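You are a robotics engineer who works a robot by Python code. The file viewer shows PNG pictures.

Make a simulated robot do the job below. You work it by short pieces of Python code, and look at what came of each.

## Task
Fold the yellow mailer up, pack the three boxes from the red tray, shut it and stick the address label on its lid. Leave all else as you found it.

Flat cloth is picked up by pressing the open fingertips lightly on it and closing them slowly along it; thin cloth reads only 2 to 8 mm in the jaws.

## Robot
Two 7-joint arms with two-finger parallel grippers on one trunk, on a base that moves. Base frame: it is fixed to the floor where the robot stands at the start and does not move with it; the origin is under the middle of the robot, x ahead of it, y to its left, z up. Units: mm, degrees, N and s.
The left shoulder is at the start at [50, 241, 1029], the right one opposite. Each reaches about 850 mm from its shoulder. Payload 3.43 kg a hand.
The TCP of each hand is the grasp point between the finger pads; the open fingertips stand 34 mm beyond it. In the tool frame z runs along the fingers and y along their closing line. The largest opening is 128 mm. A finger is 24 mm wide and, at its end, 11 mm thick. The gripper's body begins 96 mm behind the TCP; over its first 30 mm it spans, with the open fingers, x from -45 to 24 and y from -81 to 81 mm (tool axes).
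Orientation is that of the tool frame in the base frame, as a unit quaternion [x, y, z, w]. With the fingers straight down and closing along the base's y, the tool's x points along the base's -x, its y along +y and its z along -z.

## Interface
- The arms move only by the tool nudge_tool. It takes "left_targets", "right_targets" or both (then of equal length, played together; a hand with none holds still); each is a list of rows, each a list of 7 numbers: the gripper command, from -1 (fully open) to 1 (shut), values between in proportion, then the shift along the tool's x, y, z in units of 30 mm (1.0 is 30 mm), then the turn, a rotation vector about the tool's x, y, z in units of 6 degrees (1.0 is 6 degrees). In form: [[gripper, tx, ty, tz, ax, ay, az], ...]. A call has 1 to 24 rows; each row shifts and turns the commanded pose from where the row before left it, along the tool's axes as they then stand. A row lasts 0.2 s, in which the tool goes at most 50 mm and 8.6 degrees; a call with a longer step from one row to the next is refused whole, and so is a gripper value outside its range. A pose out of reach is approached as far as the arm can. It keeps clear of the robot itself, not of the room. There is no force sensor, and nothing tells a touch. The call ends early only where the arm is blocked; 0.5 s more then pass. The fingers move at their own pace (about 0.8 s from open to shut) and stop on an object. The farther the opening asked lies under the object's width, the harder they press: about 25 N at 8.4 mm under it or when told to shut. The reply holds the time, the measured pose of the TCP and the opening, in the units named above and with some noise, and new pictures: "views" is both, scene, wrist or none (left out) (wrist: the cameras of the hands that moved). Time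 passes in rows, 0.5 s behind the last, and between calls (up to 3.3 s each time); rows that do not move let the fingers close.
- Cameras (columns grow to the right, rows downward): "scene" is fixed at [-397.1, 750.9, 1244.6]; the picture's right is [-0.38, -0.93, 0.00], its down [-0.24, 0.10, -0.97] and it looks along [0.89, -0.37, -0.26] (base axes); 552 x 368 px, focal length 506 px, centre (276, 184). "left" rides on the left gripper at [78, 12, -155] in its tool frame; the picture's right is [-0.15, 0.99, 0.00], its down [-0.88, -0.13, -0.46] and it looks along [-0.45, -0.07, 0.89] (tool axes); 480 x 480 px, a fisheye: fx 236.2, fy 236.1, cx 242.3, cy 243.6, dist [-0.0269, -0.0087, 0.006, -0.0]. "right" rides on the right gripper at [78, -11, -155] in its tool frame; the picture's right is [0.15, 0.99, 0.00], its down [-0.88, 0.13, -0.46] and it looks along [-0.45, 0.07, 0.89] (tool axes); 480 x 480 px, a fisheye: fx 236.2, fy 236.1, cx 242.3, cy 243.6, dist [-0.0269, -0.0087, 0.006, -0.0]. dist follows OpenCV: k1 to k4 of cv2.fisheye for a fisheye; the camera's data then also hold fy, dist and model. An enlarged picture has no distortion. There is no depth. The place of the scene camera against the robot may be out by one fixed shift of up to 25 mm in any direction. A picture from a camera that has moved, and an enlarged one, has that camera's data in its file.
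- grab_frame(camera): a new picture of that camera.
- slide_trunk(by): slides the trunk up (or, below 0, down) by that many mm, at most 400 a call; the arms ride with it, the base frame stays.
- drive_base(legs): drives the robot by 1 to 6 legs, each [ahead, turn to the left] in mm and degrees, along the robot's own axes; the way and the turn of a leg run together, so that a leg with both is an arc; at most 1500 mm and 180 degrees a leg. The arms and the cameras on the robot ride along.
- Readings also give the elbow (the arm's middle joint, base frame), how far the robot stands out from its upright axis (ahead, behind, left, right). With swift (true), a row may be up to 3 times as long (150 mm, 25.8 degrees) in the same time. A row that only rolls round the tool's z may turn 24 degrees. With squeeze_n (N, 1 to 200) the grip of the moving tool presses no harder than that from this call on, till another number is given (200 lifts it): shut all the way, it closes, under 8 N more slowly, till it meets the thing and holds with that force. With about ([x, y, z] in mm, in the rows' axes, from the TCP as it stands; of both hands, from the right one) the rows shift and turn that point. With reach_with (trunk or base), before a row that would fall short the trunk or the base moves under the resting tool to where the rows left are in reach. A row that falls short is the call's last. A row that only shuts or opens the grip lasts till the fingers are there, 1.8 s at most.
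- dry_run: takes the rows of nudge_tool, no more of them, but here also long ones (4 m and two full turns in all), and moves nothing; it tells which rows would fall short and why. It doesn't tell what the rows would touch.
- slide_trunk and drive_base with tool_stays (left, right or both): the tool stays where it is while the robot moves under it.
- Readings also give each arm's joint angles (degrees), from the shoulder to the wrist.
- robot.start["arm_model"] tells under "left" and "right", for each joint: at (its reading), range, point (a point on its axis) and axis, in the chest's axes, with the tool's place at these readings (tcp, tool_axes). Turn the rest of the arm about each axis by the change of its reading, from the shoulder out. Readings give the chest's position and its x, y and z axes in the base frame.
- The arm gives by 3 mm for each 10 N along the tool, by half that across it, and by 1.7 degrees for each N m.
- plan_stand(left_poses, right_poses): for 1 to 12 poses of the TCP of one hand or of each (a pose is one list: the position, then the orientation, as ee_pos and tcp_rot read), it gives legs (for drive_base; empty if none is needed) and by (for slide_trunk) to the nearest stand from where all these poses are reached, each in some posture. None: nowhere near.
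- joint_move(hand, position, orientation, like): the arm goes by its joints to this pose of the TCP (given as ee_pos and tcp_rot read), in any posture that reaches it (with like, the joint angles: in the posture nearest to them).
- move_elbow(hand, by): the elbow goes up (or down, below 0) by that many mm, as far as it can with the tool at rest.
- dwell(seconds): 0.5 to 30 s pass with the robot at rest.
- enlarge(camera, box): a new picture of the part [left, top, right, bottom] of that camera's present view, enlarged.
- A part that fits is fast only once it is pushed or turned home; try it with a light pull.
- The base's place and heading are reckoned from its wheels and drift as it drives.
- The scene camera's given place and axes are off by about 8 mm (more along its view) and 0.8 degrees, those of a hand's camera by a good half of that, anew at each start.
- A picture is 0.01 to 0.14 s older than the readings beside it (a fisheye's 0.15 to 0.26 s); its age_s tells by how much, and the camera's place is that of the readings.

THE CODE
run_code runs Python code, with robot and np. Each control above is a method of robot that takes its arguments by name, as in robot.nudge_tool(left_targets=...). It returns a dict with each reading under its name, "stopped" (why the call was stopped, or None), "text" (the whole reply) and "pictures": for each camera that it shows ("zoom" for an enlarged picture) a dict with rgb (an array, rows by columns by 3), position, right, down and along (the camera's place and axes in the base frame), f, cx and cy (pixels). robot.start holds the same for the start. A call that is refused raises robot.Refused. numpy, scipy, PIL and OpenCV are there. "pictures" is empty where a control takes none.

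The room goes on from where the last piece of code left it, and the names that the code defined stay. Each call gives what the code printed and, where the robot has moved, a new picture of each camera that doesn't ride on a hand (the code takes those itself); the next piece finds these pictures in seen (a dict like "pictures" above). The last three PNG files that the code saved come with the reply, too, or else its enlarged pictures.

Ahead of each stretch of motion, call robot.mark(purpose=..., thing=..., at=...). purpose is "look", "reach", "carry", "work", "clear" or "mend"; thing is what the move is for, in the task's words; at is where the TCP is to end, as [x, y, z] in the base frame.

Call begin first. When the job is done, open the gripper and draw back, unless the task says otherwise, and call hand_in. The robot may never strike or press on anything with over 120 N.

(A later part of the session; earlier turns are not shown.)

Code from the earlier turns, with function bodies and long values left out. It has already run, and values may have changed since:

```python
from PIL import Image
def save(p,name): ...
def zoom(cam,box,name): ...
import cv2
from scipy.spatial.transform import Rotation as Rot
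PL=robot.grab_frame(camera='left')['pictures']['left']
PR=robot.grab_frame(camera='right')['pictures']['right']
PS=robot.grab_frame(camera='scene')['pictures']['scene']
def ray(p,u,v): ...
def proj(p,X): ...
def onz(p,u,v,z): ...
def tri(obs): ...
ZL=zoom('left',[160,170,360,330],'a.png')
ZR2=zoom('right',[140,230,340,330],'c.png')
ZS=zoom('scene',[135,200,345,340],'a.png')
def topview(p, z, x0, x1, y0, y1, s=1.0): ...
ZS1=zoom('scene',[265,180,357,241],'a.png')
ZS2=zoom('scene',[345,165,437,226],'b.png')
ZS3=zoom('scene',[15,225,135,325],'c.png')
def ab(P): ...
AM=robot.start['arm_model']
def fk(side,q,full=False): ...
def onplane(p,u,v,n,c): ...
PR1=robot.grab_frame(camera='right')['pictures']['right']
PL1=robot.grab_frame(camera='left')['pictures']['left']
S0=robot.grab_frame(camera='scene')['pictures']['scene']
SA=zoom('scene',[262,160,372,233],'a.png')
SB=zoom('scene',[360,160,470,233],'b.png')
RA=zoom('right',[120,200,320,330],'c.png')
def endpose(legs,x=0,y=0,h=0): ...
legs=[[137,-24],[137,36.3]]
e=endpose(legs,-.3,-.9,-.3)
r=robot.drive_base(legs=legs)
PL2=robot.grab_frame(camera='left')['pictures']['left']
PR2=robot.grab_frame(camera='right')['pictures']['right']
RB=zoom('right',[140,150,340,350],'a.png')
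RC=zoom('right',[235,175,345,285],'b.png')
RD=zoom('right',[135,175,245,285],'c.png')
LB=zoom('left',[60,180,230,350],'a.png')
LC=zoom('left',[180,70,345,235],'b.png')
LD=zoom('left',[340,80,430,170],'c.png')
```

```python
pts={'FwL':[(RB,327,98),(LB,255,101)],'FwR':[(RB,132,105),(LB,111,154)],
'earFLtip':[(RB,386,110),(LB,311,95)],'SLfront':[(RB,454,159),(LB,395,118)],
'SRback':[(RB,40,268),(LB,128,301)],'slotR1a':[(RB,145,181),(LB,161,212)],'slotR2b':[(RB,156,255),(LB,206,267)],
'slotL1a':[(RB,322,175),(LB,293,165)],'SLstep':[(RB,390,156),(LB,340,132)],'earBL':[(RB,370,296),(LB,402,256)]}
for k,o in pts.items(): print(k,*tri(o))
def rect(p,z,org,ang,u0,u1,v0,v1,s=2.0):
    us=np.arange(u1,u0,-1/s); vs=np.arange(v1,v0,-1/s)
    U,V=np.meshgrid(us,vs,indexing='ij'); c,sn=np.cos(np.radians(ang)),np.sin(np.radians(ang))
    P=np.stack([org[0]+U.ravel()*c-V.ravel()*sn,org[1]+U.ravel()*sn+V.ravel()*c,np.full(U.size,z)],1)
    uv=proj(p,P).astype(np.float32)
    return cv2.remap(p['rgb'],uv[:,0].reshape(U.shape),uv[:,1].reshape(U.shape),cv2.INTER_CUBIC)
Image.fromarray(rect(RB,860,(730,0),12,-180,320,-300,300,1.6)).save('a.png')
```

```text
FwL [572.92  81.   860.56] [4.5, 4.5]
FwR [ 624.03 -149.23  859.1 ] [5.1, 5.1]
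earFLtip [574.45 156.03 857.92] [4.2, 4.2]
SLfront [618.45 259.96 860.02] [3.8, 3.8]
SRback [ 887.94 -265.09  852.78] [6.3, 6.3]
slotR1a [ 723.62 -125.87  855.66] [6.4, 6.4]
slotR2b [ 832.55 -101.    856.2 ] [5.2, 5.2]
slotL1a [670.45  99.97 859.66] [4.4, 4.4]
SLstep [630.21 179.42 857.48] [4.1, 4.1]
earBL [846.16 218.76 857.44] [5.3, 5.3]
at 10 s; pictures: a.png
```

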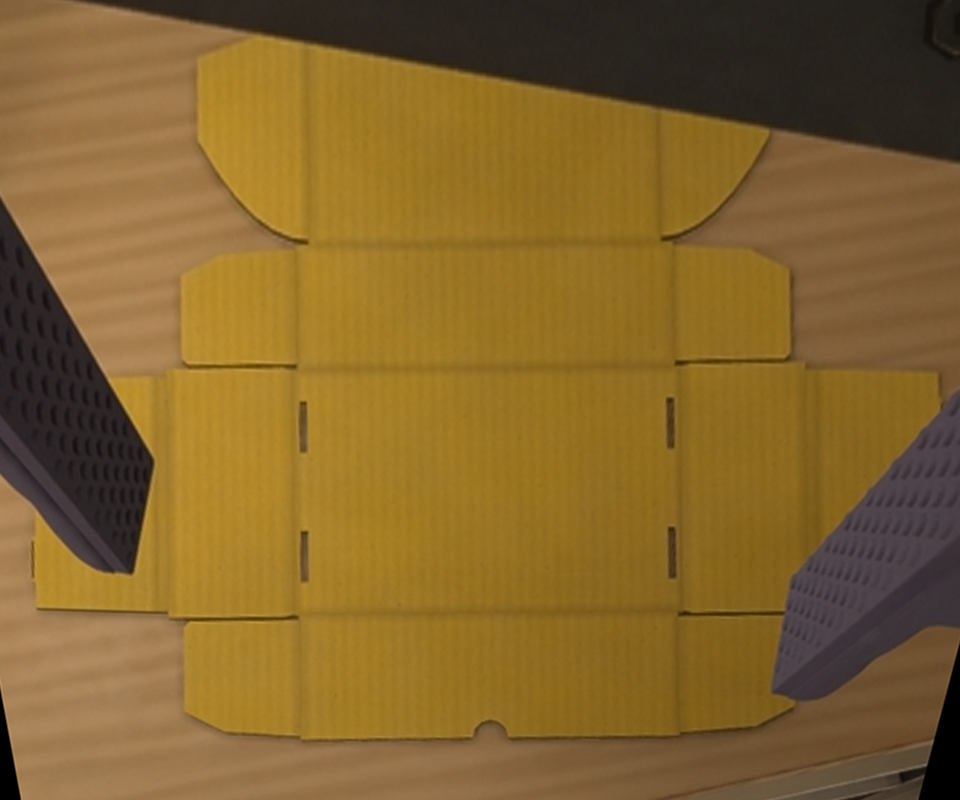

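```python
FR1=zoom('right',[130,185,190,245],'r1.png'); FR2=zoom('right',[295,210,355,270],'r2.png')
FL1=zoom('left',[135,215,195,275],'l1.png'); FL2=zoom('left',[300,195,360,255],'l2.png')
def pose(r,side): return np.array(r[side+'_ee_pos'],float),Rot.from_quat(r[side+'_tcp_rot']).as_matrix()
r2=r
from PIL import ImageDraw
def overlay(p,P3,col=(255,0,0),im=None):
    im=im or Image.fromarray(p['rgb']); d=ImageDraw.Draw(im)
    for u,v in proj(p,P3): d.ellipse([u-2,v-2,u+2,v+2],outline=col)
    return im
def tips(r,side):
    P,M=pose(r,side); w=r[side+'_gripper_width']/2
    return [P+M@np.array([x,y,34]) for y in (-w,w) for x in (-12,12)]
def grid(ims,nc=2):
    w,h=ims[0].size; G=Image.new('RGB',(w*nc,h*((len(ims)+nc-1)//nc)))
    for i,im in enumerate(ims): G.paste(im,((i%nc)*w,(i//nc)*h))
    return G
import os
for f in ('r1','r2','l1','l2'): os.remove(f+'.png')
grid([overlay(FR1,tips(r2,'right')),overlay(FR2,tips(r2,'right')),overlay(FL1,tips(r2,'left')),overlay(FL2,tips(r2,'left'))]).save('a.png')
print(r2['left_tcp_rot'],FL1['position'],FL1['right'].tolist(),FL1['f'])
```

```text
[-0.016, 1.0, 0.0, -0.001] [ 432.3  429.  1433. ] [0.1145, 0.9934, 0.0003] 1643.7
at 10 s; pictures: a.png
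```

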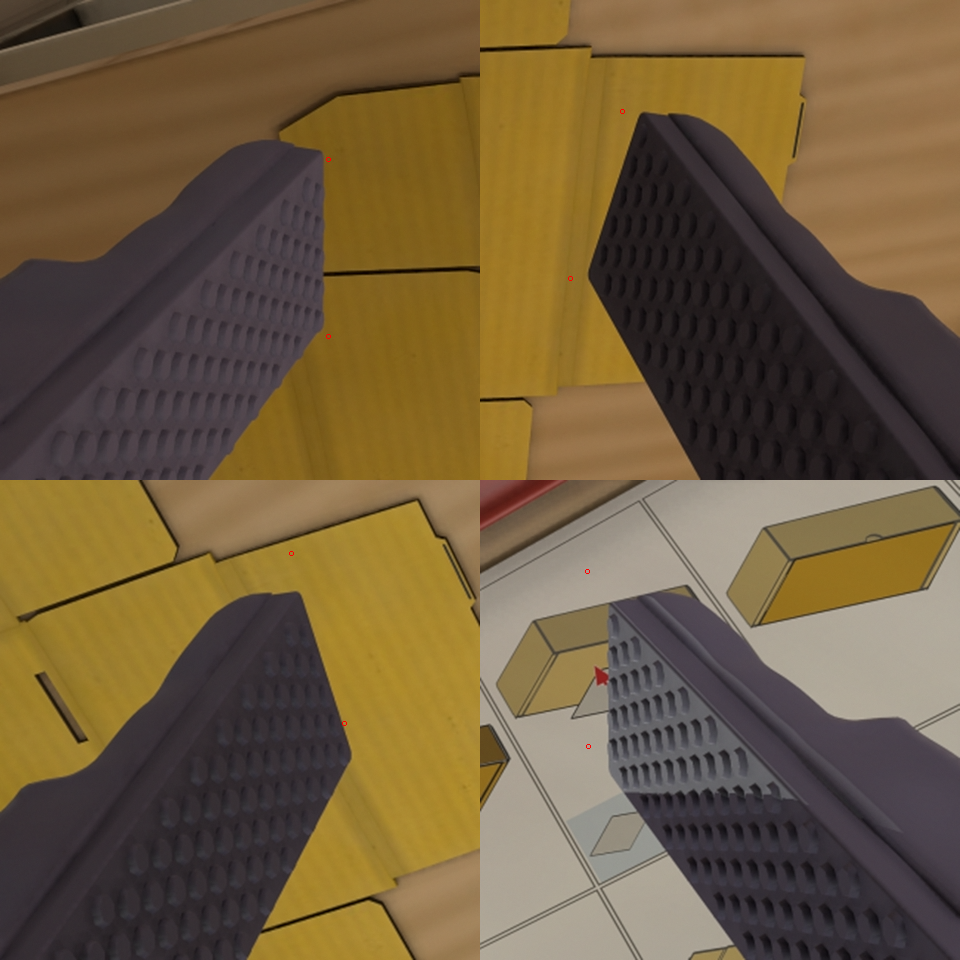

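```python
RE=zoom('right',[355,135,455,245],'a.png')
LE=zoom('left',[105,195,215,305],'b.png')
LF=zoom('left',[55,195,165,305],'c.png')
```

```text
at 10 s; pictures: a.png, b.png, c.png
```

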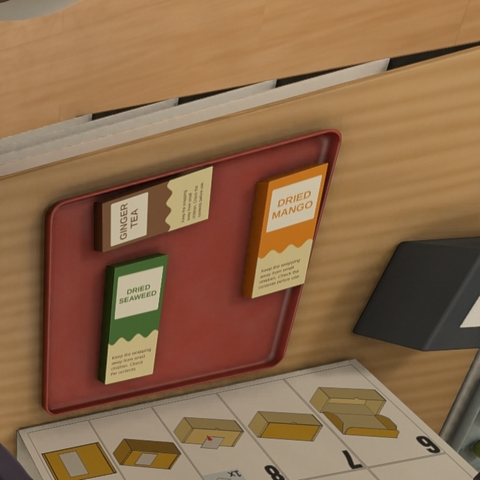

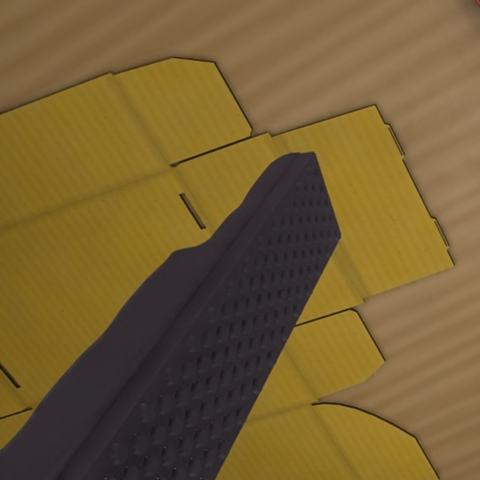

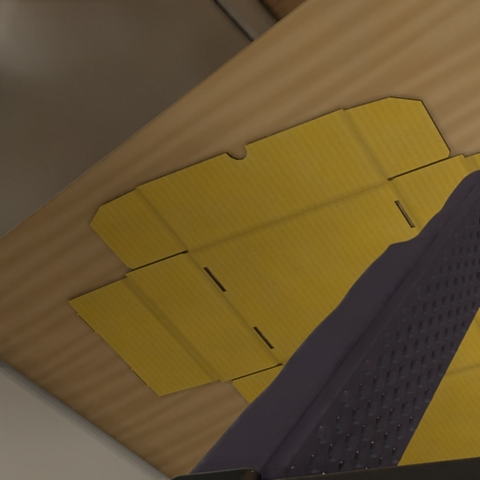

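```python
from scipy.optimize import least_squares
def tag(p,cam,stand): p['cam']=cam; p['stand']=stand; return p
for p in (ZL,PL,PL1): tag(p,'left',0)
for p in (RA,ZR2,PR,PR1): tag(p,'right',0)
for p in (LB,LC,LD,LE,LF,FL1,FL2,PL2): tag(p,'left',1)
for p in (RB,RC,RD,RE,FR1,FR2,PR2): tag(p,'right',1)
for p in (SA,SB,ZS,ZS1,ZS2,ZS3,S0,PS): tag(p,'scene',1)
OBS={
'FwL':[(RA,322,215),(RB,327,98),(RC,186,63),(LE,111,73),(LF,343,109),(SB,136,307)],
'FwR':[(RA,153,226),(RB,132,105),(RD,250,81),(LF,136,188),(SB,456,225)],
'eFLa':[(RC,262,69),(LE,174,58),(RA,356,217)],
'eFLb':[(RC,298,86),(LE,214,63),(RA,374,224),(SA,493,325)],
'SLf':[(RC,429,179),(LE,375,105),(RA,438,259),(SA,248,324)],
'SLb':[(LE,454,264),(SA,80,254),(RA,434,331)],
'SLstep':[(RC,305,174),(LE,268,133),(SA,393,297)],
'SRf':[(LF,69,301),(RA,55,281),(SB,517,148)],
'SRb':[(LF,159,396),(RD,77,388),(SB,326,100)],
'L1':[(RC,174.5,232),(LE,192.5,211),(SA,471,248),(RA,323,282)],
'L2':[(RC,171,335),(SA,368,213)],
'R1':[(RD,280,245),(LF,215.5,279),(SB,284,180),(RA,170,290)],
'R2':[(RD,295,346),(LF,263.5,338),(SB,176,150)],
'nL':[(RD,453,72),(LF,245,145),(SB,290,269)],
'eBLb':[(RC,268,441),(LE,385,360),(SA,151,197)],
'dustLa':[(RB,358,340),(LE,414,437),(LB,418,295),(SA,82,162)],
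'dustLb':[(LB,430,316),(SA,33,144)],
'm1':[(ZL,261,161),(LC,247,157),(RE,270,178),(ZS,291,204)],'m2':[(ZL,324,124),(LC,298,115),(RE,327,163),(ZS,229,235)],
'm3':[(ZL,343,279),(LC,312,280),(RE,252,298),(ZS,158,156)],'m4':[(LC,360,244),(RE,304,283),(ZS,97,180)],
'g1':[(ZL,174,177),(LC,173,165),(RE,213,167),(ZS,376,192)],'g2':[(ZL,214,222),(LC,205,217),(RE,209,218),(ZS,331,170)],
'g3':[(ZL,113,288),(LC,121,288),(RE,102,250),(ZS,435,123)],'g4':[(ZL,75,246),(LC,87,241),(RE,103,201),(ZS,485,141)],
's1':[(ZL,144,300),(LC,144,299),(RE,114,268),(ZS,392,120)],'s2':[(ZL,197,269),(LC,189,268),(RE,168,254)],
's3':[(LC,257,387),(RE,153,373),(ZS,207,93)],'s4':[(LC,212,415),(RE,105,384),(ZS,262,77)],
'lb1':[(LD,128,220),(ZS3,402,166)],'lb2':[(LD,231,176),(ZS3,207,212)],'lb3':[(LD,227,334),(ZS3,146,117)],'lb4':[(LD,136,370),(ZS3,325,81)],
}
TIPOBS=[(FR1,r2,'right',(12,-1),322,151),(FR1,r2,'right',(-12,-1),323,325),(FR2,r2,'right',(12,1),161,112),(FR2,r2,'right',(-12,1),109,275),
(FL1,r2,'left',(12,-1),300,113),(FL1,r2,'left',(-12,-1),351,277),(FL2,r2,'left',(12,1),129,122),(FL2,r2,'left',(-12,1),129,292)]
CAL={'left':np.zeros(6),'right':np.zeros(6),'scene':np.zeros(6),'drift':np.zeros(3)}
def cal(p,C=None):
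    C=C or CAL; c=C[p['cam']]
    A=np.array([p['right'],p['down'],p['along']]).T
    pos=np.array(p['position'])+A@c[:3]; A=A@Rot.from_rotvec(np.radians(c[3:])).as_matrix()
    if p.get('stand',1)==0:
        d=C['drift']; Rz=Rot.from_euler('z',d[2],degrees=True).as_matrix(); pos=Rz@pos+np.array([d[0],d[1],0]); A=Rz@A
    q=dict(p); q.update(position=pos,right=A[:,0],down=A[:,1],along=A[:,2]); return q
def bundle(OBS,TIPOBS,known=[]):
    keys=list(OBS)
    X0=np.array([tri([(cal(p),u,v) for p,u,v in OBS[k]])[0] for k in keys])
    def unpack(x): return {'left':x[0:6],'right':x[6:12],'scene':x[12:18],'drift':x[18:21]},x[21:24],x[24:].reshape(-1,3)
    def res(x):
        C,fg,X=unpack(x); out=[]; cache={}
        def cp(p):
            if id(p) not in cache: cache[id(p)]=cal(p,C)
            return cache[id(p)]
        for k,P in zip(keys,X):
            for p,u,v in OBS[k]: out+=list((proj(cp(p),P)[0]-[u,v])/(1.0+p['f']/2000))
        for p,r,s,(tx,sg),u,v in TIPOBS:
            P,M=pose(r,s); w=r[s+'_gripper_width']/2
            out+=list((proj(cp(p),P+M@np.array([np.sign(tx)*(12+fg[0]),sg*(w+fg[1]),34+fg[2]]))[0]-[u,v])/3.)
        for k,ax,val,sd in known: out.append((X[keys.index(k)][ax]-val)/sd)
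        for s in ('left','right'): out+=list(C[s][:3]/2.5)+list(C[s][3:]/0.35)
        out+=list(C['scene'][:3]/15)+list(C['scene'][3:]/0.6)+list(C['drift']/[4,4,0.5])+list(fg/[1,1,1])
        return np.array(out)
    x0=np.concatenate([CAL['left'],CAL['right'],CAL['scene'],CAL['drift'],np.zeros(3),X0.ravel()])
    s=least_squares(res,x0,loss='soft_l1')
    C,fg,X=unpack(s.x); print('rms',np.sqrt(np.mean(res(s.x)**2)),C,fg)
    return C,dict(zip(keys,X))
CAL,PT=bundle(OBS,TIPOBS)
for k in PT: print(k,PT[k],[round(float(np.linalg.norm(proj(cal(p),PT[k])[0]-[u,v])),1) for p,u,v in OBS[k]])
```

```text
rms 0.7332955039837418 {'left': array([-0.76, -3.3 , -0.05,  0.2 , -0.28,  0.24]), 'right': array([-0.51,  0.44,  1.4 , -0.08, -0.07, -0.17]), 'scene': array([ 14.32,   1.38, -10.02,   0.88,  -1.26,   0.  ]), 'drift': array([-0.3 , -0.1 , -0.17])} [-0.33  0.96 -0.29]
FwL [569.84  79.79 859.76] [1.0, 0.7, 0.1, 0.5, 0.2, 0.6]
FwR [ 621.94 -151.    860.11] [1.4, 1.1, 1.0, 0.8, 0.3]
eFLa [564.62 127.49 860.49] [0.2, 0.3, 0.2]
eFLb [571.32 153.44 859.61] [0.5, 0.4, 1.3, 1.1]
SLf [615.48 258.28 859.31] [1.1, 0.2, 1.1, 0.8]
SLb [752.58 289.98 858.37] [0.3, 0.4, 0.4]
SLstep [626.78 176.01 859.18] [0.5, 0.5, 0.1]
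SRf [ 740.56 -293.18  858.86] [0.3, 0.3, 0.6]
SRb [ 878.53 -262.78  859.48] [0.3, 0.8, 1.2]
L1 [682.01 101.22 859.9 ] [0.1, 0.3, 0.5, 0.3]
L2 [761.13 119.27 858.84] [0.2, 0.4]
R1 [ 732.75 -123.09  859.21] [0.4, 0.1, 0.6, 0.5]
R2 [ 812.14 -105.17  859.25] [0.3, 0.6, 0.5]
nL [593.18 -25.46 859.56] [0.3, 0.6, 0.7]
eBLb [837.59 215.02 858.48] [0.8, 0.2, 1.0]
dustLa [924.53 221.83 857.18] [0.2, 1.1, 1.6, 0.2]
dustLb [975.8  233.71 856.64] [0.3, 0.3]
m1 [356.4  503.09 874.91] [1.6, 1.7, 1.3, 2.1]
m2 [332.07 552.16 874.42] [1.5, 1.2, 0.3, 0.5]
m3 [473.04 565.44 874.92] [2.9, 0.6, 0.5, 1.4]
m4 [445.51 614.36 874.62] [0.8, 0.6, 0.6]
g1 [356.65 434.68 875.1 ] [1.8, 2.0, 0.9, 13.0]
g2 [402.   459.89 875.55] [0.5, 0.2, 1.2, 0.7]
g3 [454.57 362.17 875.78] [1.6, 3.5, 0.2, 5.5]
g4 [408.01 338.79 874.71] [1.6, 0.7, 0.3, 1.9]
s1 [470.05 386.91 875.91] [0.3, 1.1, 1.0, 1.4]
s2 [445.37 438.88 875.04] [0.2, 0.4, 0.2]
s3 [579.74 502.77 876.5 ] [1.2, 1.2, 1.2]
s4 [605.41 449.29 875.88] [0.4, 0.3, 0.3]
lb1 [345.9  723.6  930.86] [0.1, 0.1]
lb2 [327.65 797.55 931.29] [0.5, 0.6]
lb3 [438.12 825.3  932.74] [0.2, 0.3]
lb4 [457.05 751.32 932.22] [0.7, 0.9]
at 10 s; pictures: none, as the robot has not moved
```

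```python
ORG=(PT['L1']+PT['L2']+PT['R1']+PT['R2'])/4; ANG=12.73
def Rz(a): return Rot.from_euler('z',a,degrees=True).as_matrix()
ZT=856.5
def tobox(P): q=Rz(-ANG)@(np.array(P)-np.array([ORG[0],ORG[1],ZT])); return q
def frombox(q): return Rz(ANG)@np.array(q,float)+np.array([ORG[0],ORG[1],ZT])
print(ORG)
for k in list(PT)[:17]: print(k,tobox(PT[k]))
def gridded(arr,u1,v1,s,step=20):
    im=Image.fromarray(arr); d=ImageDraw.Draw(im); H,W=arr.shape[:2]
    for u in np.arange(np.floor(u1/step)*step,u1-H/s,-step):
        y=(u1-u)*s; d.line([0,y,10,y],fill=(255,255,255)); d.text((12,y-5),str(int(u)),fill=(255,255,255))
    for v in np.arange(np.floor(v1/step)*step,v1-W/s,-step):
        x=(v1-v)*s; d.line([x,0,x,10],fill=(255,255,255)); d.text((x-8,12),str(int(v)),fill=(255,255,255))
    return im
gridded(rect(cal(RC),859.5,ORG,ANG,-170,200,0,300,2.5),200,300,2.5).save('a.png')
gridded(rect(cal(SA),859.5,ORG,ANG,0,420,-220,300,2),420,300,2).save('b.png')
gridded(rect(cal(RB),859.5,ORG,ANG,-170,300,-300,300,2),300,300,2).save('c.png')
```

```text
[747.01  -1.94 859.3 ]
FwL [-154.8   118.77    3.26]
FwR [-154.84 -117.84    3.61]
eFLa [-149.38  166.44    3.99]
eFLb [-137.13  190.27    3.11]
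SLf [-70.95 282.81   2.81]
SLb [ 69.76 283.52   1.87]
SLstep [-78.06 200.08   2.68]
SRf [ -70.46 -282.65    2.36]
SRb [  70.81 -283.41    2.98]
L1 [-40.67 114.95   3.4 ]
L2 [ 40.48 115.12   2.34]
R1 [ -40.6  -115.03    2.71]
R2 [  40.78 -115.05    2.75]
nL [-155.23   10.95    3.06]
eBLb [136.17 191.66   1.98]
dustLa [222.47 179.15   0.68]
dustLb [275.09 179.44   0.14]
at 10 s; pictures: a.png, b.png, c.png
```

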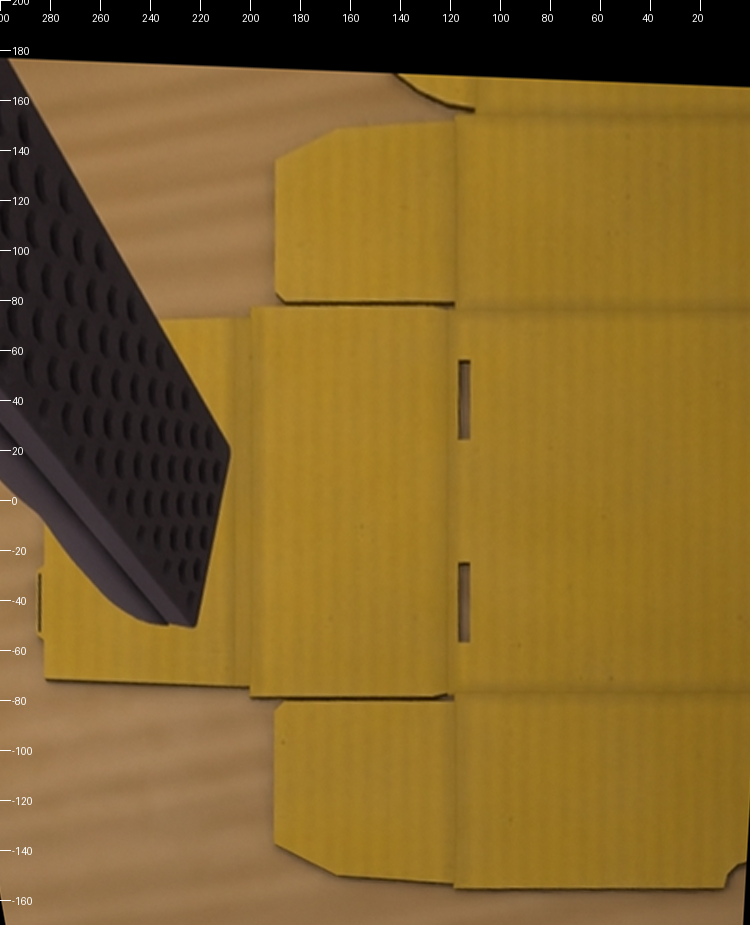

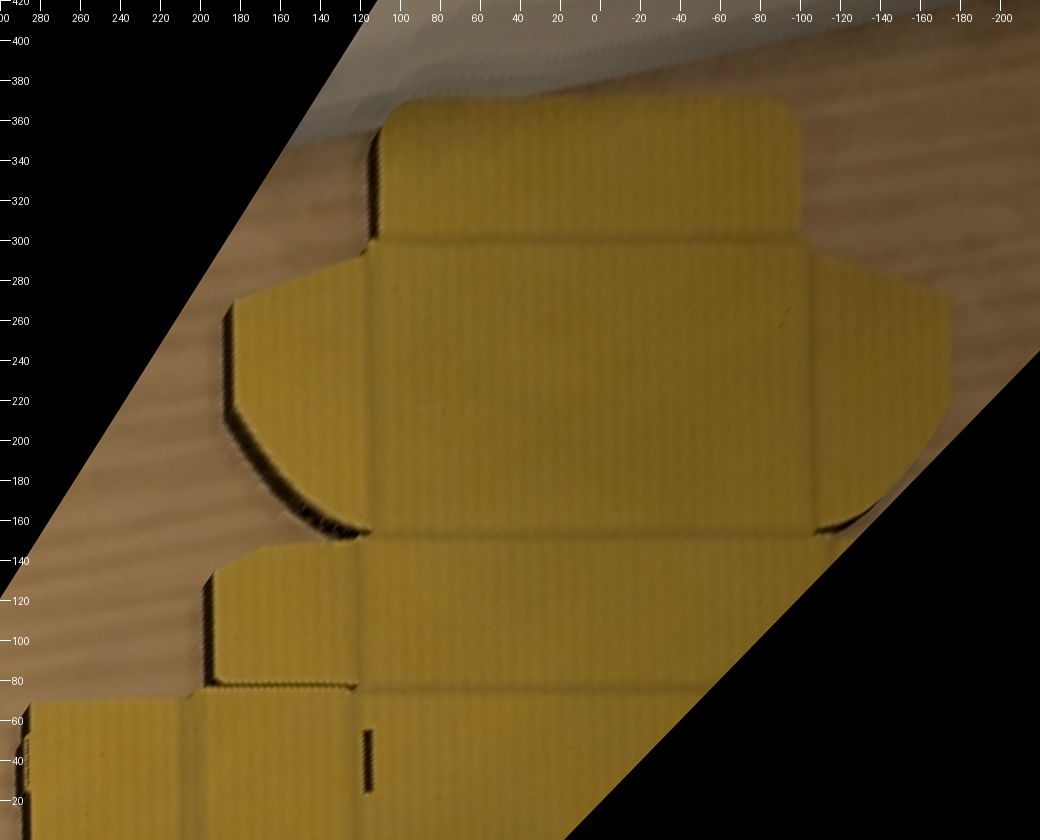

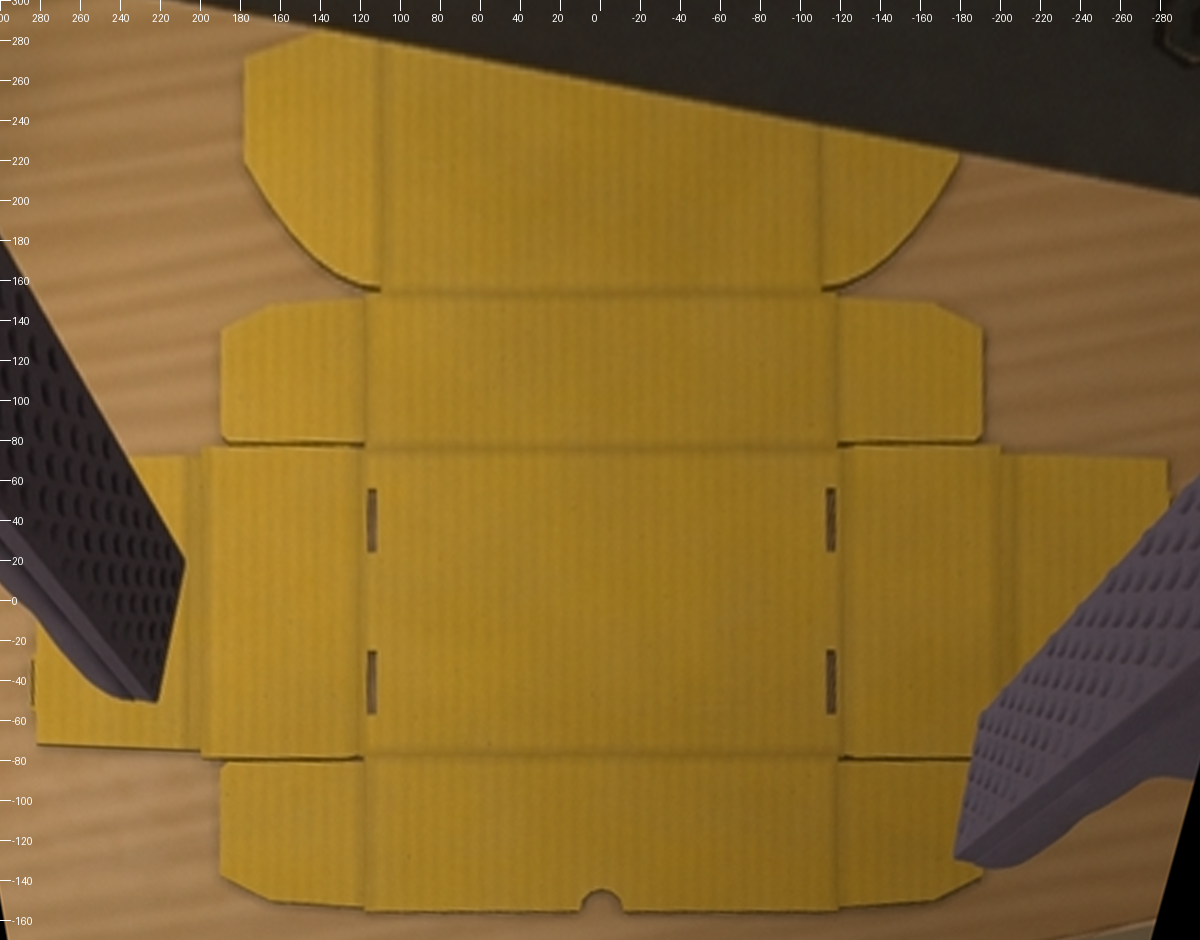

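```python
cRB=cal(RB); cLB=cal(LB); cLF=cal(LF); cRE=cal(RE); cLC=cal(LC); cSB=cal(SB); cS0=cal(S0)
E=[onz(cal(RD),0,84,ZT),onz(cal(RD),330,0,ZT),onz(cRB,0,108,ZT),onz(cRB,400,0,ZT),onz(cRE,0,176,ZT),onz(cRE,480,48,ZT),onz(cLF,0,237,ZT),onz(cLF,310,0,ZT)]
print('edge',np.array([ab(e) for e in E]))
print('right end',[ab(onz(cLF,u,v,ZT)) for u,v in [(0,358),(170,478)]],[ab(onz(cS0,u,v,ZT)) for u,v in [(510,185),(430,173),(352,161)]])
print('tray',[ab(onz(cLC,u,v,ZT+18)) for u,v in [(46,260),(175,458),(397,335),(292,77)]])
print('sheet',[ab(onz(cLC,u,v,ZT)) for u,v in [(170,478),(478,308)]],ab(tri([(cal(PL2),262,315),(cS0,209,108)])[0]))
print(robot.dry_run(left_targets=[[-1,0,0,1,0,0,0]]))
for i in range(4):
    p=robot.grab_frame(camera='right')['pictures']['right']; print(p['position'].tolist(),p['along'].tolist())
```

```text
edge [[ 458.75 -560.02  856.5 ]
 [ 464.09 -338.25  856.5 ]
 [ 459.53 -559.19  856.5 ]
 [ 464.86  -74.2   856.5 ]
 [ 461.73   32.28  856.5 ]
 [ 468.68  493.86  856.5 ]
 [ 458.57 -573.22  856.5 ]
 [ 465.07 -125.31  856.5 ]]
right end [array([ 550.2 , -722.75,  856.5 ]), array([ 778.34, -722.92,  856.5 ])] [array([ 464.38, -737.83,  856.5 ]), array([ 722.64, -724.67,  856.5 ]), array([1036.14, -713.49,  856.5 ])]
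tray [array([505.44,  85.08, 874.5 ]), array([762.98,  80.25, 874.5 ]), array([769.77, 365.41, 874.5 ]), array([508.02, 365.2 , 874.5 ])]
sheet [array([789.5 ,  55.69, 856.5 ]), array([796.6 , 456.98, 856.5 ])] [ 859.98   85.67 1124.4 ]
{'stopped': None, 'text': 'every row is in reach', 'every row is in reach': '', 'pictures': {}}
[455.3, -38.3, 1446.8] [0.4478, 0.0807, -0.8905]
[455.3, -38.3, 1446.8] [0.4478, 0.0807, -0.8905]
[455.3, -38.3, 1446.8] [0.4478, 0.0807, -0.8905]
[455.3, -38.3, 1446.8] [0.4478, 0.0807, -0.8905]
at 10 s; pictures: scene
```

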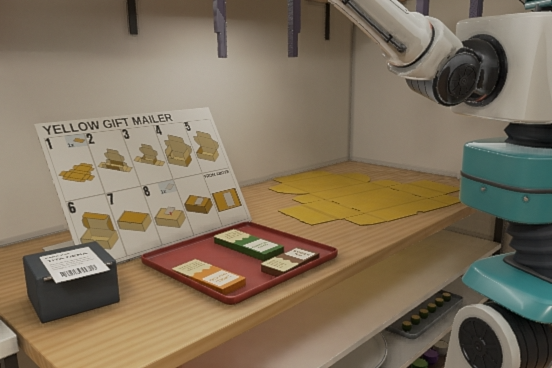

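```python
lib=r'''
from scipy.spatial.transform import Slerp
ST={}   # last readings
CMD={}
def upd(r):
    ST.update({k:v for k,v in r.items() if k not in('pictures','text')})
def chest():
    return np.array(ST['chest position'],float),np.array(ST['chest axes'],float).T
def sync(side,w=None):
    P,M=pose(ST,side); CMD[side]=(P,M,w if w is not None else (CMD[side][2] if side in CMD else 128.))
def gcmd(w): return float(np.clip(1-2*w/128.,-1,1))
def unit(v): v=np.array(v,float); return v/np.linalg.norm(v)
def ori(z,x):
    z=unit(z); x=np.array(x,float); x=unit(x-z*(x@z)); return np.array([x,np.cross(z,x),z]).T
def RA_(ax,deg): return Rot.from_rotvec(unit(ax)*np.radians(deg)).as_matrix()
def B(pt,M,w,off=(0,0,34)):
    # tool point off (tool axes) at box point pt, with orientation M in box axes
    Mw=Rz(ANG)@M; return (frombox(pt)-Mw@np.array(off,float),Mw,float(w))
def ang(M1,M2): return np.degrees(np.linalg.norm(Rot.from_matrix(M1.T@M2).as_rotvec()))
def lerp(a,b,t):
    rv=Rot.from_matrix(a[1].T@b[1]).as_rotvec()
    return (a[0]+(b[0]-a[0])*t,a[1]@Rot.from_rotvec(rv*t).as_matrix(),a[2]+(b[2]-a[2])*t)
def dense(keys,n=20):
    out=[keys[0]]
    for a,b in zip(keys[:-1],keys[1:]): out+=[lerp(a,b,t) for t in np.linspace(0,1,n+1)[1:]]
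    return out
def bez(keys,n=60):
    out=[]
    for t in np.linspace(0,1,n+1):
        k=list(keys)
        while len(k)>1: k=[lerp(a,b,t) for a,b in zip(k[:-1],k[1:])]
        out.append(k[0])
    return out
def plen(path,v,wv):
    return np.concatenate([[0],np.cumsum([max(np.linalg.norm(b[0]-a[0])/v,ang(a[1],b[1])/wv,abs(b[2]-a[2])/30,1e-6) for a,b in zip(path[:-1],path[1:])])])
def sample(path,v=35,wv=7,n=None,ease=True):
    s=plen(path,v,wv); L=s[-1]
    if n is None: n=max(1,int(np.ceil(L+(1.5 if ease and L>2 else 0))))
    sp=np.ones(n)
    if ease and n>=4: sp[0]=.55; sp[-1]=.35; sp[-2]=.75
    ts=np.cumsum(sp)/sp.sum()*L; out=[]
    for t in ts:
        i=min(max(np.searchsorted(s,t)-1,0),len(path)-2); out.append(lerp(path[i],path[i+1],min(1,(t-s[i])/(s[i+1]-s[i]))))
    return out
def rows(start,ps):
    out=[]; P,M=start[0],start[1]
    for Q,N,w in ps:
        out.append([gcmd(w)]+[float(x) for x in M.T@(Q-P)/30]+[float(x) for x in np.degrees(Rot.from_matrix(M.T@N).as_rotvec())/6]); P,M=Q,N
    return out
def ikstep(side,q,P,M,it=30):
    c,A=chest(); Pt=A.T@(P-c); Mt=A.T@M; q=np.array(q,float); rg=np.array(AM[side]['range'])
    for _ in range(it):
        p,m,pts,axs=fk(side,q,True)
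        e=np.concatenate([(Pt-p)/300,Rot.from_matrix(Mt@m.T).as_rotvec()])
        if np.linalg.norm(e)<1e-4: break
        J=np.array([np.concatenate([np.cross(a,p-o)/300,a]) for a,o in zip(axs,pts)]).T
        free=np.ones(7)
        for _2 in range(4):
            Jf=J*free; dq=np.degrees(Jf.T@np.linalg.solve(Jf@Jf.T+1e-4*np.eye(6),e))
            bad=((q>=rg[:,1]-1e-6)&(dq>0))|((q<=rg[:,0]+1e-6)&(dq<0))
            if not bad.any(): break
            free[bad]=0
        dq*=min(1,10/max(np.abs(dq).max(),1e-9)); q=np.clip(q+dq,rg[:,0],rg[:,1])
    p,m,pts,axs=fk(side,q,True)
    return q,np.linalg.norm(Pt-p)+ang(m,Mt)*3,(A@pts.T).T+c
def predict(side,ps,q=None,every=3):
    q=ST[side+'_joint angles'] if q is None else q
    for i,(P,M,w) in enumerate(ps):
        q,e,pts=ikstep(side,q,P,M)
        if i%every==0 or i==len(ps)-1 or e>3: print(side,i,np.round(q).astype(int),'err %.0f'%e,'elbow ab',np.round(ab(pts[3])),'wrist',np.round(ab(pts[5])))
    return q
def postures(side,P,M,n=60):
    rg=np.array(AM[side]['range']); rng=np.random.default_rng(0); out=[]
    for _ in range(n):
        q,e,pts=ikstep(side,rg[:,0]+(rg[:,1]-rg[:,0])*rng.random(7),P,M,80)
        if e<1: out.append((q,pts[3]))
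    return sorted(out,key=lambda t:(np.sign(t[0][5]),t[1][2]))
def handpts(p):
    P,M,w=p; L=[]
    for sg in(-1,1):
        for z in np.arange(34,-97,-10):
            t=11 if z>-8 else 18
            L+=[(x,sg*(w/2+y),z) for x in(-12,0,12) for y in(0,t)]
    for z in(-96,-111,-126,-143,-160):
        L+=[(x,y,z) for x in(-45,-22,0,24) for y in np.linspace(-82,82,9) if z==-96 or x in(-45,24) or abs(y)==82]
    for z in(-180,-200,-220,-240,-260,-280):
        L+=[(45*np.cos(a),45*np.sin(a),z) for a in np.linspace(0,2*np.pi,12,endpoint=False)]
    L+=[(78+x,y,-155+z) for x in(-30,0,18) for y in(-28,0,28) for z in(-18,12)]
    return P+np.array(L)@M.T
from scipy.spatial import cKDTree
def handgap(a,b): return cKDTree(handpts(a)).query(handpts(b))[0].min()
def report():
    for s in('left','right'):
        P,M=pose(ST,s); c=CMD[s]
        print(s,'tcp box',tobox(P),'off',Rz(-ANG)@(P-c[0]),'rot off',Rz(-ANG)@np.degrees(Rot.from_matrix(M@c[1].T).as_rotvec()),'w',ST[s+'_gripper_width'],'q',np.round(ST[s+'_joint angles']).astype(int),'elbow ab',np.round(ab(ST[s+'_elbow'])))
    print('t',ST['clock'],'chest',ST['chest position'])
def pad(l,r):
    if l is not None and r is not None:
        n=max(len(l),len(r)); l=l+[l[-1]]*(n-len(l)); r=r+[r[-1]]*(n-len(r))
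    return l,r
def dry(l=None,r=None):
    l,r=pad(l,r); n=len(l if l is not None else r); k=int(np.ceil(n/24)); idx=list(range(n-1,-1,-k))[::-1]; kw={}
    if l is not None: kw['left_targets']=rows(CMD['left'],[l[i] for i in idx])
    if r is not None: kw['right_targets']=rows(CMD['right'],[r[i] for i in idx])
    gap=min(handgap(l[i] if l is not None else CMD['left'],r[i] if r is not None else CMD['right']) for i in range(n))
    print('dry:',n,'rows;',robot.dry_run(**kw)['text'],'| hand gap %.0f'%gap)
def go(l=None,r=None,quiet=False,**kw):
    l,r=pad(l,r); n=len(l if l is not None else r); k=int(np.ceil(n/24)); m=int(np.ceil(n/k))
    for i in range(0,n,m):
        a=dict(kw); a['views']='none'
        if l is not None: a['left_targets']=rows(CMD['left'],l[i:i+m])
        if r is not None: a['right_targets']=rows(CMD['right'],r[i:i+m])
        res=robot.nudge_tool(**a); upd(res)
        if l is not None: CMD['left']=l[i:i+m][-1]
        if r is not None: CMD['right']=r[i:i+m][-1]
        extra=[t for t in res['text'].split('\n') if t.split(':')[0] not in res]
        if res['stopped'] or extra:
            print('!!',res['stopped'],extra)
            if res['stopped']:
                report(); return False
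    if not quiet: report()
    return True
def snap(cam):
    return cal(tag(robot.grab_frame(camera=cam)['pictures'][cam],cam,1))
def zm(cam,box):
    p=tag(robot.enlarge(camera=cam,box=[int(x) for x in box])['pictures']['zoom'],cam,1); q=cal(p); q['raw']=p; return q
def zat(cam,Pw,half):
    p=snap(cam); u,v=proj(p,Pw)[0]; H,W=p['rgb'].shape[:2]; hx=half*W/H
    u=np.clip(u,hx,W-hx); v=np.clip(v,half,H-half)
    return zm(cam,[u-hx,v-half,u+hx,v+half])
def img(p): return Image.fromarray(p['rgb'])
'''
exec(lib); upd(r2); sync('left',128); sync('right',128)
U=np.array([1.,0,0]);V=np.array([0,1.,0]);W=np.array([0,0,1.])
# preview with the base turned
keep=dict(ST); ST['chest axes']=Rz(12.7).T.tolist(); ST['chest position']=[228.5,-47.7,1219]
def turned(c): 
    o=np.array([228.5,-47.7,0]); R=Rz(10.8); return (R@(c[0]-o)+o,R@c[1],c[2])
for name,xd in (('cam left',V),('cam right',-V)):
    M=RA_(U,-35)@ori(-W,xd); print(name,M[:,2])
    t=B((25,28,3),M,60)
    predict('left',sample(dense([turned(CMD['left']),t])),every=6)
M=RA_(U,15)@RA_(V,-8)@ori(-W,V); print(M)
t=B((-155-96,-45+32,-8),M,128,(0,64,34)); print(tobox(t[0]))
predict('right',sample(dense([turned(CMD['right']),t])),every=3)
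for q,e in postures('right',t[0],t[1]): print(np.round(q).astype(int),np.round(ab(e)))
ST.update(keep)
```

```text
cam left [ 0.   -0.57 -0.82]
left 0 [  13  121   15   98  127 -111   13] err 0 elbow ab [ 327.  345. 1382.] wrist [ 578.  231. 1503.]
left 6 [-11 120  26 116 128 -76   6] err 0 elbow ab [ 392.  330. 1377.] wrist [ 605.  118. 1378.]
left 12 [-48 137  41 112 126 -44 -14] err 0 elbow ab [ 513.  240. 1365.] wrist [ 654.    3. 1244.]
left 16 [-66 147  47 101 131 -31 -37] err 36 elbow ab [ 566.  182. 1315.] wrist [ 681.  -51. 1164.]
left 17 [-66 147  45 102 135 -27 -45] err 71 elbow ab [ 566.  182. 1315.] wrist [ 677.  -47. 1154.]
left 18 [-66 147  44 103 139 -24 -53] err 106 elbow ab [ 566.  183. 1314.] wrist [ 673.  -44. 1148.]
left 19 [-66 147  43 103 141 -22 -59] err 134 elbow ab [ 566.  183. 1314.] wrist [ 671.  -42. 1144.]
left 20 [-66 147  43 104 143 -22 -62] err 146 elbow ab [ 566.  183. 1314.] wrist [ 670.  -41. 1142.]
cam right [ 0.   -0.57 -0.82]
left 0 [  12  122   14   97  128 -111   17] err 0 elbow ab [ 328.  340. 1389.] wrist [ 584.  230. 1503.]
left 6 [-16 135  20 105 144 -79  52] err 0 elbow ab [ 413.  277. 1427.] wrist [ 656.  106. 1378.]
left 12 [-49 147  35  98 151 -55  81] err 0 elbow ab [ 530.  192. 1380.] wrist [ 708.   -8. 1244.]
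left 15 [-66 147  49  95 140 -45 102] err 25 elbow ab [ 566.  182. 1316.] wrist [ 709.  -47. 1182.]
left 16 [-66 147  47  97 141 -38 106] err 53 elbow ab [ 566.  182. 1315.] wrist [ 698.  -45. 1169.]
left 17 [-66 147  45 100 142 -32 109] err 82 elbow ab [ 566.  182. 1315.] wrist [ 688.  -44. 1158.]
left 18 [-66 147  44 102 143 -27 113] err 112 elbow ab [ 566.  182. 1315.] wrist [ 678.  -42. 1150.]
left 19 [-66 147  43 103 143 -23 117] err 136 elbow ab [ 566.  183. 1314.] wrist [ 672.  -42. 1144.]
left 20 [-66 147  43 104 143 -22 118] err 147 elbow ab [ 566.  183. 1314.] wrist [ 670.  -41. 1142.]
[[ 0.    0.99  0.14]
 [ 0.97 -0.04  0.26]
 [ 0.26  0.13 -0.96]]
[-319.11  -19.41   15.92]
right 0 [121   8 -67  91 -56 112 -80] err 0 elbow ab [ 433. -470. 1383.] wrist [ 480. -201. 1510.]
right 3 [114  19 -73 114 -59  97 -55] err 0 elbow ab [ 429. -526. 1346.] wrist [ 450. -235. 1418.]
right 6 [108  27 -82 133 -70  83 -29] err 0 elbow ab [ 419. -566. 1311.] wrist [ 414. -266. 1323.]
right 9 [ 107   30 -101  144  -90   67   -3] err 12 elbow ab [ 414. -579. 1297.] wrist [ 386. -287. 1230.]
right 10 [ 112   26 -114  144  -97   56    8] err 27 elbow ab [ 419. -561. 1321.] wrist [ 386. -289. 1197.]
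right 11 [ 113   21 -125  144 -108   49   22] err 36 elbow ab [ 431. -539. 1326.] wrist [ 380. -293. 1161.]
right 12 [ 110   16 -133  144 -124   46   40] err 41 elbow ab [ 447. -520. 1311.] wrist [ 368. -299. 1124.]
right 13 [ 109   10 -141  144 -139   44   59] err 40 elbow ab [ 462. -493. 1305.] wrist [ 354. -305. 1096.]
right 14 [ 111    3 -147  144 -150   41   75] err 38 elbow ab [ 470. -454. 1315.] wrist [ 346. -309. 1083.]
at 10 s; pictures: none, as the robot has not moved
```

```python
keep=dict(ST); ST['chest axes']=Rz(12.7).T.tolist(); ST['chest position']=[228.5,-47.7,1219]
def showpost(side,t,n=50):
    last=None
    for q,e in postures(side,t[0],t[1],n):
        if last is None or np.abs(q-last).max()>14: print('  ',np.round(q).astype(int),np.round(ab(e))); last=q
for name,xd in (('cam left',V),('cam right',-V)):
    M=RA_(U,-35)@ori(-W,xd); print(name)
    showpost('left',B((25,28,3),M,60))
M=RA_(U,15)@RA_(V,-8)@ori(-W,V)
t=B((-155-96,-45+32,-8),M,128,(0,-64,34)); print('right',tobox(t[0]))
showpost('right',t)
ST.update(keep)
```

```text
cam left
   [ 41  -6 -17  69  40 -96 -64] [490.   0. 999.]
   [ 56  14 -56  69  77 -74 -50] [ 552.   87. 1057.]
   [  88   17 -115   69  131  -42  -59] [ 598.   88. 1202.]
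   [  39  -20    5   69 -164  103  103] [ 460.  -63. 1006.]
   [  48    7  -39   69 -118   84  126] [ 526.   57. 1022.]
   [  56   14  -57   69 -103   74  130] [ 553.   87. 1057.]
   [ 64  18 -71  69 -91  65 131] [ 570.  101. 1091.]
   [ 103    4 -146   69    2   34   92] [ 589.   30. 1272.]
cam right
   [ 40  -9 -12  69  35 -98 114] [484. -12. 998.]
   [  39  -19    2   69   19 -102  105] [ 463.  -56. 1004.]
   [ 50  10 -44  69  67 -81 127] [ 535.   68. 1032.]
   [ 77  20 -95  69 109 -52 128] [ 590.  104. 1151.]
   [  86   18 -110   69  125  -44  123] [ 597.   93. 1190.]
   [  40   -9  -12   69 -145   98  -66] [483. -14. 998.]
   [  43    0  -26   69 -131   91  -59] [ 505.   26. 1005.]
   [  48    8  -41   69 -116   83  -54] [ 530.   61. 1026.]
   [  57   15  -59   69 -101   72  -50] [ 556.   90. 1063.]
   [ 69  19 -81  69 -83  60 -49] [ 579.  105. 1114.]
   [  80   19 -101   69  -65   49  -53] [ 593.  101. 1165.]
   [  87   17 -113   69  -51   43  -58] [ 597.   90. 1198.]
   [ 102    6 -144   69   -3   34  -85] [ 591.   36. 1267.]
right [-192.35  -24.02   33.13]
   [  12   17  -31  134   32 -115  142] [ 239. -485.  930.]
   [ 36  40 -57 134  51 -94 166] [ 292. -602. 1023.]
   [  88   44 -112  134   62  -60 -172] [ 370. -634. 1203.]
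   [  12   18  -31  134 -147  115  -38] [ 240. -487.  930.]
   [  32   38  -53  134 -131   97  -17] [ 284. -590. 1007.]
   [  72   46  -95  134 -120   70    2] [ 347. -640. 1146.]
   [ 108   34 -133  134 -118   43   19] [ 399. -599. 1286.]
at 10 s; pictures: none, as the robot has not moved
```

```python
robot.mark(purpose='reach',thing='yellow mailer',at=[521,30,1291])
r=robot.drive_base(legs=[[0,10.8]]); upd(r); print(r['text'].split('left_joint')[0],r['robot x, y, heading'],r['stopped'])
sync('left');sync('right')
def jpreview(side,t,like):
    q1,e,_=ikstep(side,like,t[0],t[1],100); q0=np.array(ST[side+'_joint angles']); c,A=chest(); print(side,np.round(q1),e)
    for s in np.linspace(0,1,7):
        P,M,pts,_=fk(side,q0+(q1-q0)*s,True)
        print('  tip',np.round(ab(A@(P+M[:,2]*34)+c)),'wrist',np.round(ab(A@pts[5]+c)),'elbow',np.round(ab(A@pts[3]+c)))
    return q1
MH=RA_(U,-35)@ori(-W,V)
tL=B((25,28,63),MH,60,(12,0,34)); qL=jpreview('left',tL,[50,8,-42,69,62,-82,-55])
ML=RA_(U,15)@RA_(V,-8)@ori(-W,V)
tR=B((-155-96-6,-45+32,80),ML,128,(0,-64,34)); qR=jpreview('right',tR,[30,35,-50,134,-132,100,-20])
```

```text
clock: 11.7
left_ee_pos: [415.6, 465.0, 1277.4]
left_tcp_rot: [-0.112, 0.994, 0.0, 0.0]
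left_gripper_width: 127.8
 [226.0, -48.0, 12.6] None
left [ 54.   7. -39.  73.  65. -89. -47.] 1.960157592631726e-05
  tip [ 575.  242. 1243.] wrist [ 575.  242. 1513.] elbow [ 322.  343. 1384.]
  tip [ 624.  267. 1161.] wrist [ 611.  327. 1423.] elbow [ 347.  379. 1290.]
  tip [ 674.  238. 1064.] wrist [ 663.  345. 1312.] elbow [ 388.  375. 1195.]
  tip [719. 151. 978.] wrist [ 720.  289. 1210.] elbow [ 438.  333. 1115.]
  tip [747.  17. 922.] wrist [ 765.  171. 1143.] elbow [ 489.  258. 1062.]
  tip [ 744. -145.  905.] wrist [ 776.   12. 1123.] elbow [ 528.  160. 1040.]
  tip [ 703. -309.  926.] wrist [ 737. -158. 1148.] elbow [ 545.   52. 1049.]
right [  40.   29.  -42.  139. -118.  114.  -10.] 0.002550135979026257
  tip [ 485. -195. 1257.] wrist [ 485. -194. 1527.] elbow [ 431. -456. 1390.]
  tip [ 510. -216. 1199.] wrist [ 509. -227. 1469.] elbow [ 457. -485. 1324.]
  tip [ 525. -232. 1140.] wrist [ 520. -258. 1409.] elbow [ 465. -509. 1253.]
  tip [ 530. -247. 1082.] wrist [ 516. -287. 1349.] elbow [ 455. -529. 1182.]
  tip [ 523. -261. 1029.] wrist [ 499. -313. 1293.] elbow [ 428. -545. 1116.]
  tip [ 507. -276.  983.] wrist [ 470. -335. 1244.] elbow [ 387. -557. 1059.]
  tip [ 482. -294.  945.] wrist [ 431. -353. 1203.] elbow [ 333. -566. 1015.]
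at 12 s; pictures: scene
```

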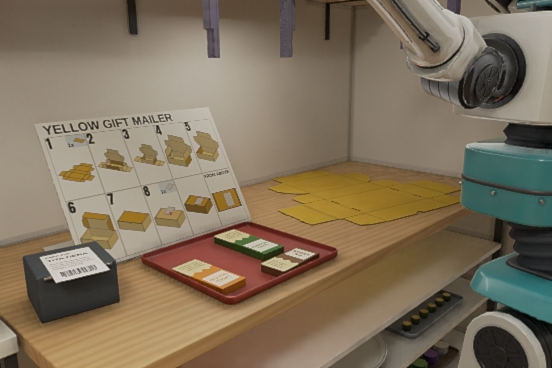

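```python
tL=B((-50,90,130),MH,60,(12,0,34)); qL=jpreview('left',tL,[50,8,-42,69,62,-82,-55])
dry(l=sample(dense([CMD['left'],tL])))
# model of the blank
def hingeT(p,ax,deg):
    T=np.eye(4); R=RA_(ax,deg); T[:3,:3]=R; T[:3,3]=np.array(p)-R@np.array(p); return T
HZ=1.5
def model(a={}):
    g=lambda k:a.get(k,0.); out={}
    def add(k,T,poly,z=3): out[k]=(np.array([[x,y,z,1] for x,y in poly])@T.T)[:,:3]
    I=np.eye(4); add('base',I,[(-76.5,-121.5),(76.5,-121.5),(76.5,121.5),(-76.5,121.5)])
    TF=hingeT((-76.5,0,HZ),V,g('F')); TB=hingeT((76.5,0,HZ),-V,g('B'))
    add('F',TF,[(-76.5,-118),(-155,-118),(-155,118),(-76.5,118)],HZ); add('B',TB,[(76.5,-118),(154.5,-118),(154.5,118),(76.5,118)],HZ)
    TL=TB@hingeT((154.5,0,HZ),-V,g('Lid')); add('Lid',TL,[(154.5,-110),(304,-110),(304,110),(154.5,110)],HZ)
    add('T',TL@hingeT((304,0,HZ),-V,g('T')),[(304,-107),(362,-107),(377,-90),(377,90),(362,107),(304,107)],HZ)
    for s,n in((1,'L'),(-1,'R')):
        ear=[(80,118),(80,190.5),(137,190.5),(149.5,166.5),(153,118)]
        add('eF'+n,TF@hingeT((0,118*s,HZ),U*s,g('eF'+n)),[(-x,s*y) for x,y in ear],HZ)
        add('eB'+n,TB@hingeT((0,118*s,HZ),U*s,g('eB'+n)),[(x,s*y) for x,y in ear],HZ)
        add('D'+n,TL@hingeT((0,110*s,HZ),U*s,g('D'+n)),[(x,s*y) for x,y in[(157,110),(160,125),(168,139),(190,160),(221,179),(274,179),(297,110)]],HZ)
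        TO=hingeT((0,121.5*s,HZ),U*s,g('O'+n)); add('O'+n,TO,[(-78,121.5*s),(-78,200*s),(78,200*s),(78,121.5*s)],HZ)
        TI=TO@hingeT((0,200*s,HZ),U*s,g('I'+n)/2)@hingeT((0,207*s,HZ),U*s,g('I'+n)/2)
        add('I'+n,TI,[(-74,207*s),(-70.7,283*s),(70.7,283*s),(74,207*s)],HZ)
        for c in(-40.6,40.6): add('slot%s%d'%(n,c),I,[(c-15.5,112.7*s),(c+15.5,112.7*s),(c+15.5,117.3*s),(c-15.5,117.3*s)])
    return out
def draw(p,a={},only=None,col=(0,0,255)):
    im=img(p); d=ImageDraw.Draw(im)
    for k,poly in model(a).items():
        if only and k not in only: continue
        pp=np.concatenate([np.linspace(poly[i],poly[(i+1)%len(poly)],8) for i in range(len(poly))])
        d.line([tuple(x) for x in proj(p,[frombox(q) for q in pp])],fill=col)
    return im
p=zat('right',frombox((0,0,3)),85); R3=p; draw(p).resize((960,960),Image.BICUBIC).save('a.png'); img(p).save('b.png')
```

```text
left [  49.   19.  -33.  100.   73. -101.  -34.] 0.00025391503187898774
  tip [ 575.  242. 1243.] wrist [ 575.  242. 1513.] elbow [ 322.  343. 1384.]
  tip [ 603.  256. 1163.] wrist [ 604.  300. 1429.] elbow [ 344.  377. 1300.]
  tip [ 634.  223. 1081.] wrist [ 642.  305. 1338.] elbow [ 378.  379. 1214.]
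  tip [ 663.  147. 1013.] wrist [ 680.  257. 1259.] elbow [ 422.  350. 1137.]
  tip [680.  36. 973.] wrist [ 708.  165. 1209.] elbow [ 468.  292. 1079.]
  tip [677. -96. 967.] wrist [ 711.   45. 1195.] elbow [ 510.  212. 1046.]
  tip [ 643. -232.  993.] wrist [ 677.  -81. 1215.] elbow [ 537.  119. 1039.]
dry: 17 rows; every row is in reach | hand gap 62
at 12 s; pictures: scene, a.png, b.png
```

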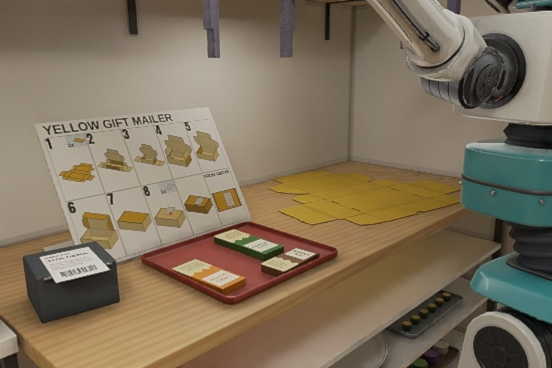

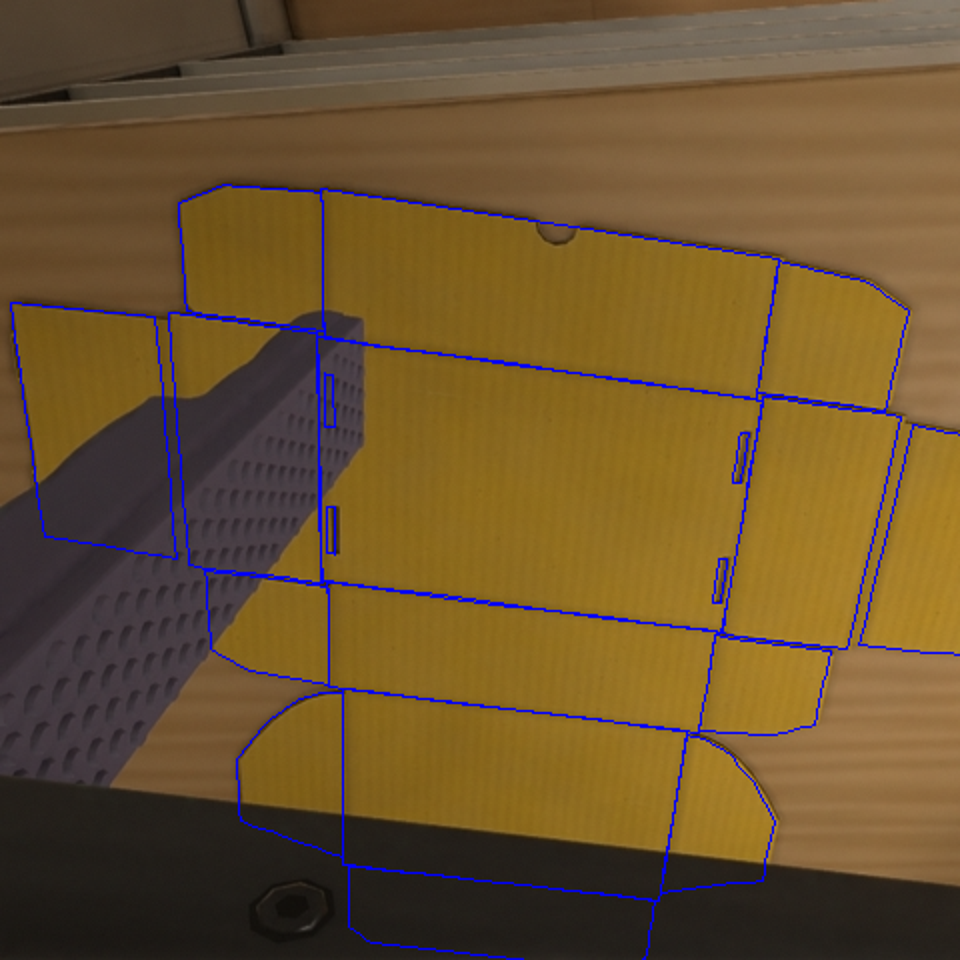

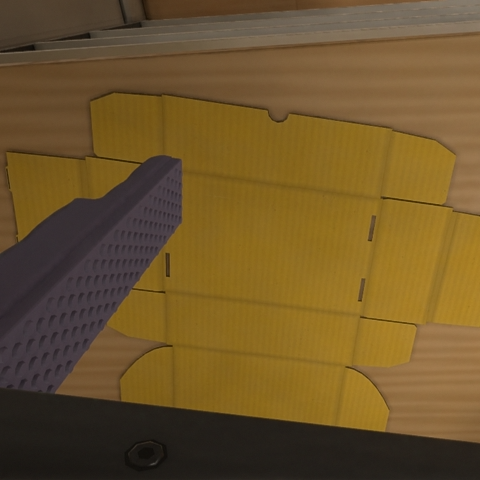

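```python
def jmove(side,t,like):
    r=robot.joint_move(hand=side,position=[float(x) for x in t[0]],orientation=[float(x) for x in Rot.from_matrix(t[1]).as_quat()],like=[float(x) for x in like])
    upd(r); CMD[side]=(t[0],t[1],CMD[side][2]); 
    if r['stopped']: print('!!',r['stopped'])
    report()
hold=B((25,28,3),MH,60,(12,0,34))
robot.mark(purpose='reach',thing='yellow mailer',at=list(map(float,hold[0])))
jmove('left',tL,qL)
p=snap('left'); p=snap('left'); img(p).save('a.png')
L4=zat('left',frombox((0,0,3)),130); draw(L4).resize((960,960),Image.BICUBIC).save('b.png')
```

```text
left tcp box [-50.56  99.33 164.  ] off [-0.56 -0.35 -0.73] rot off [ 0.04 -0.24  0.03] w 127.8 q [ 52  22 -38 100  77 -96 -32] elbow ab [ 545.  137. 1054.]
right tcp box [-213.27   81.13  434.  ] off [ 0.08 -0.12  0.1 ] rot off [0. 0. 0.] w 128.0 q [122   6 -66  85 -57 115 -86] elbow ab [ 430. -455. 1390.]
t 15.6 chest [227.5, -48.3, 1217.4]
at 16 s; pictures: scene, a.png, b.png
```

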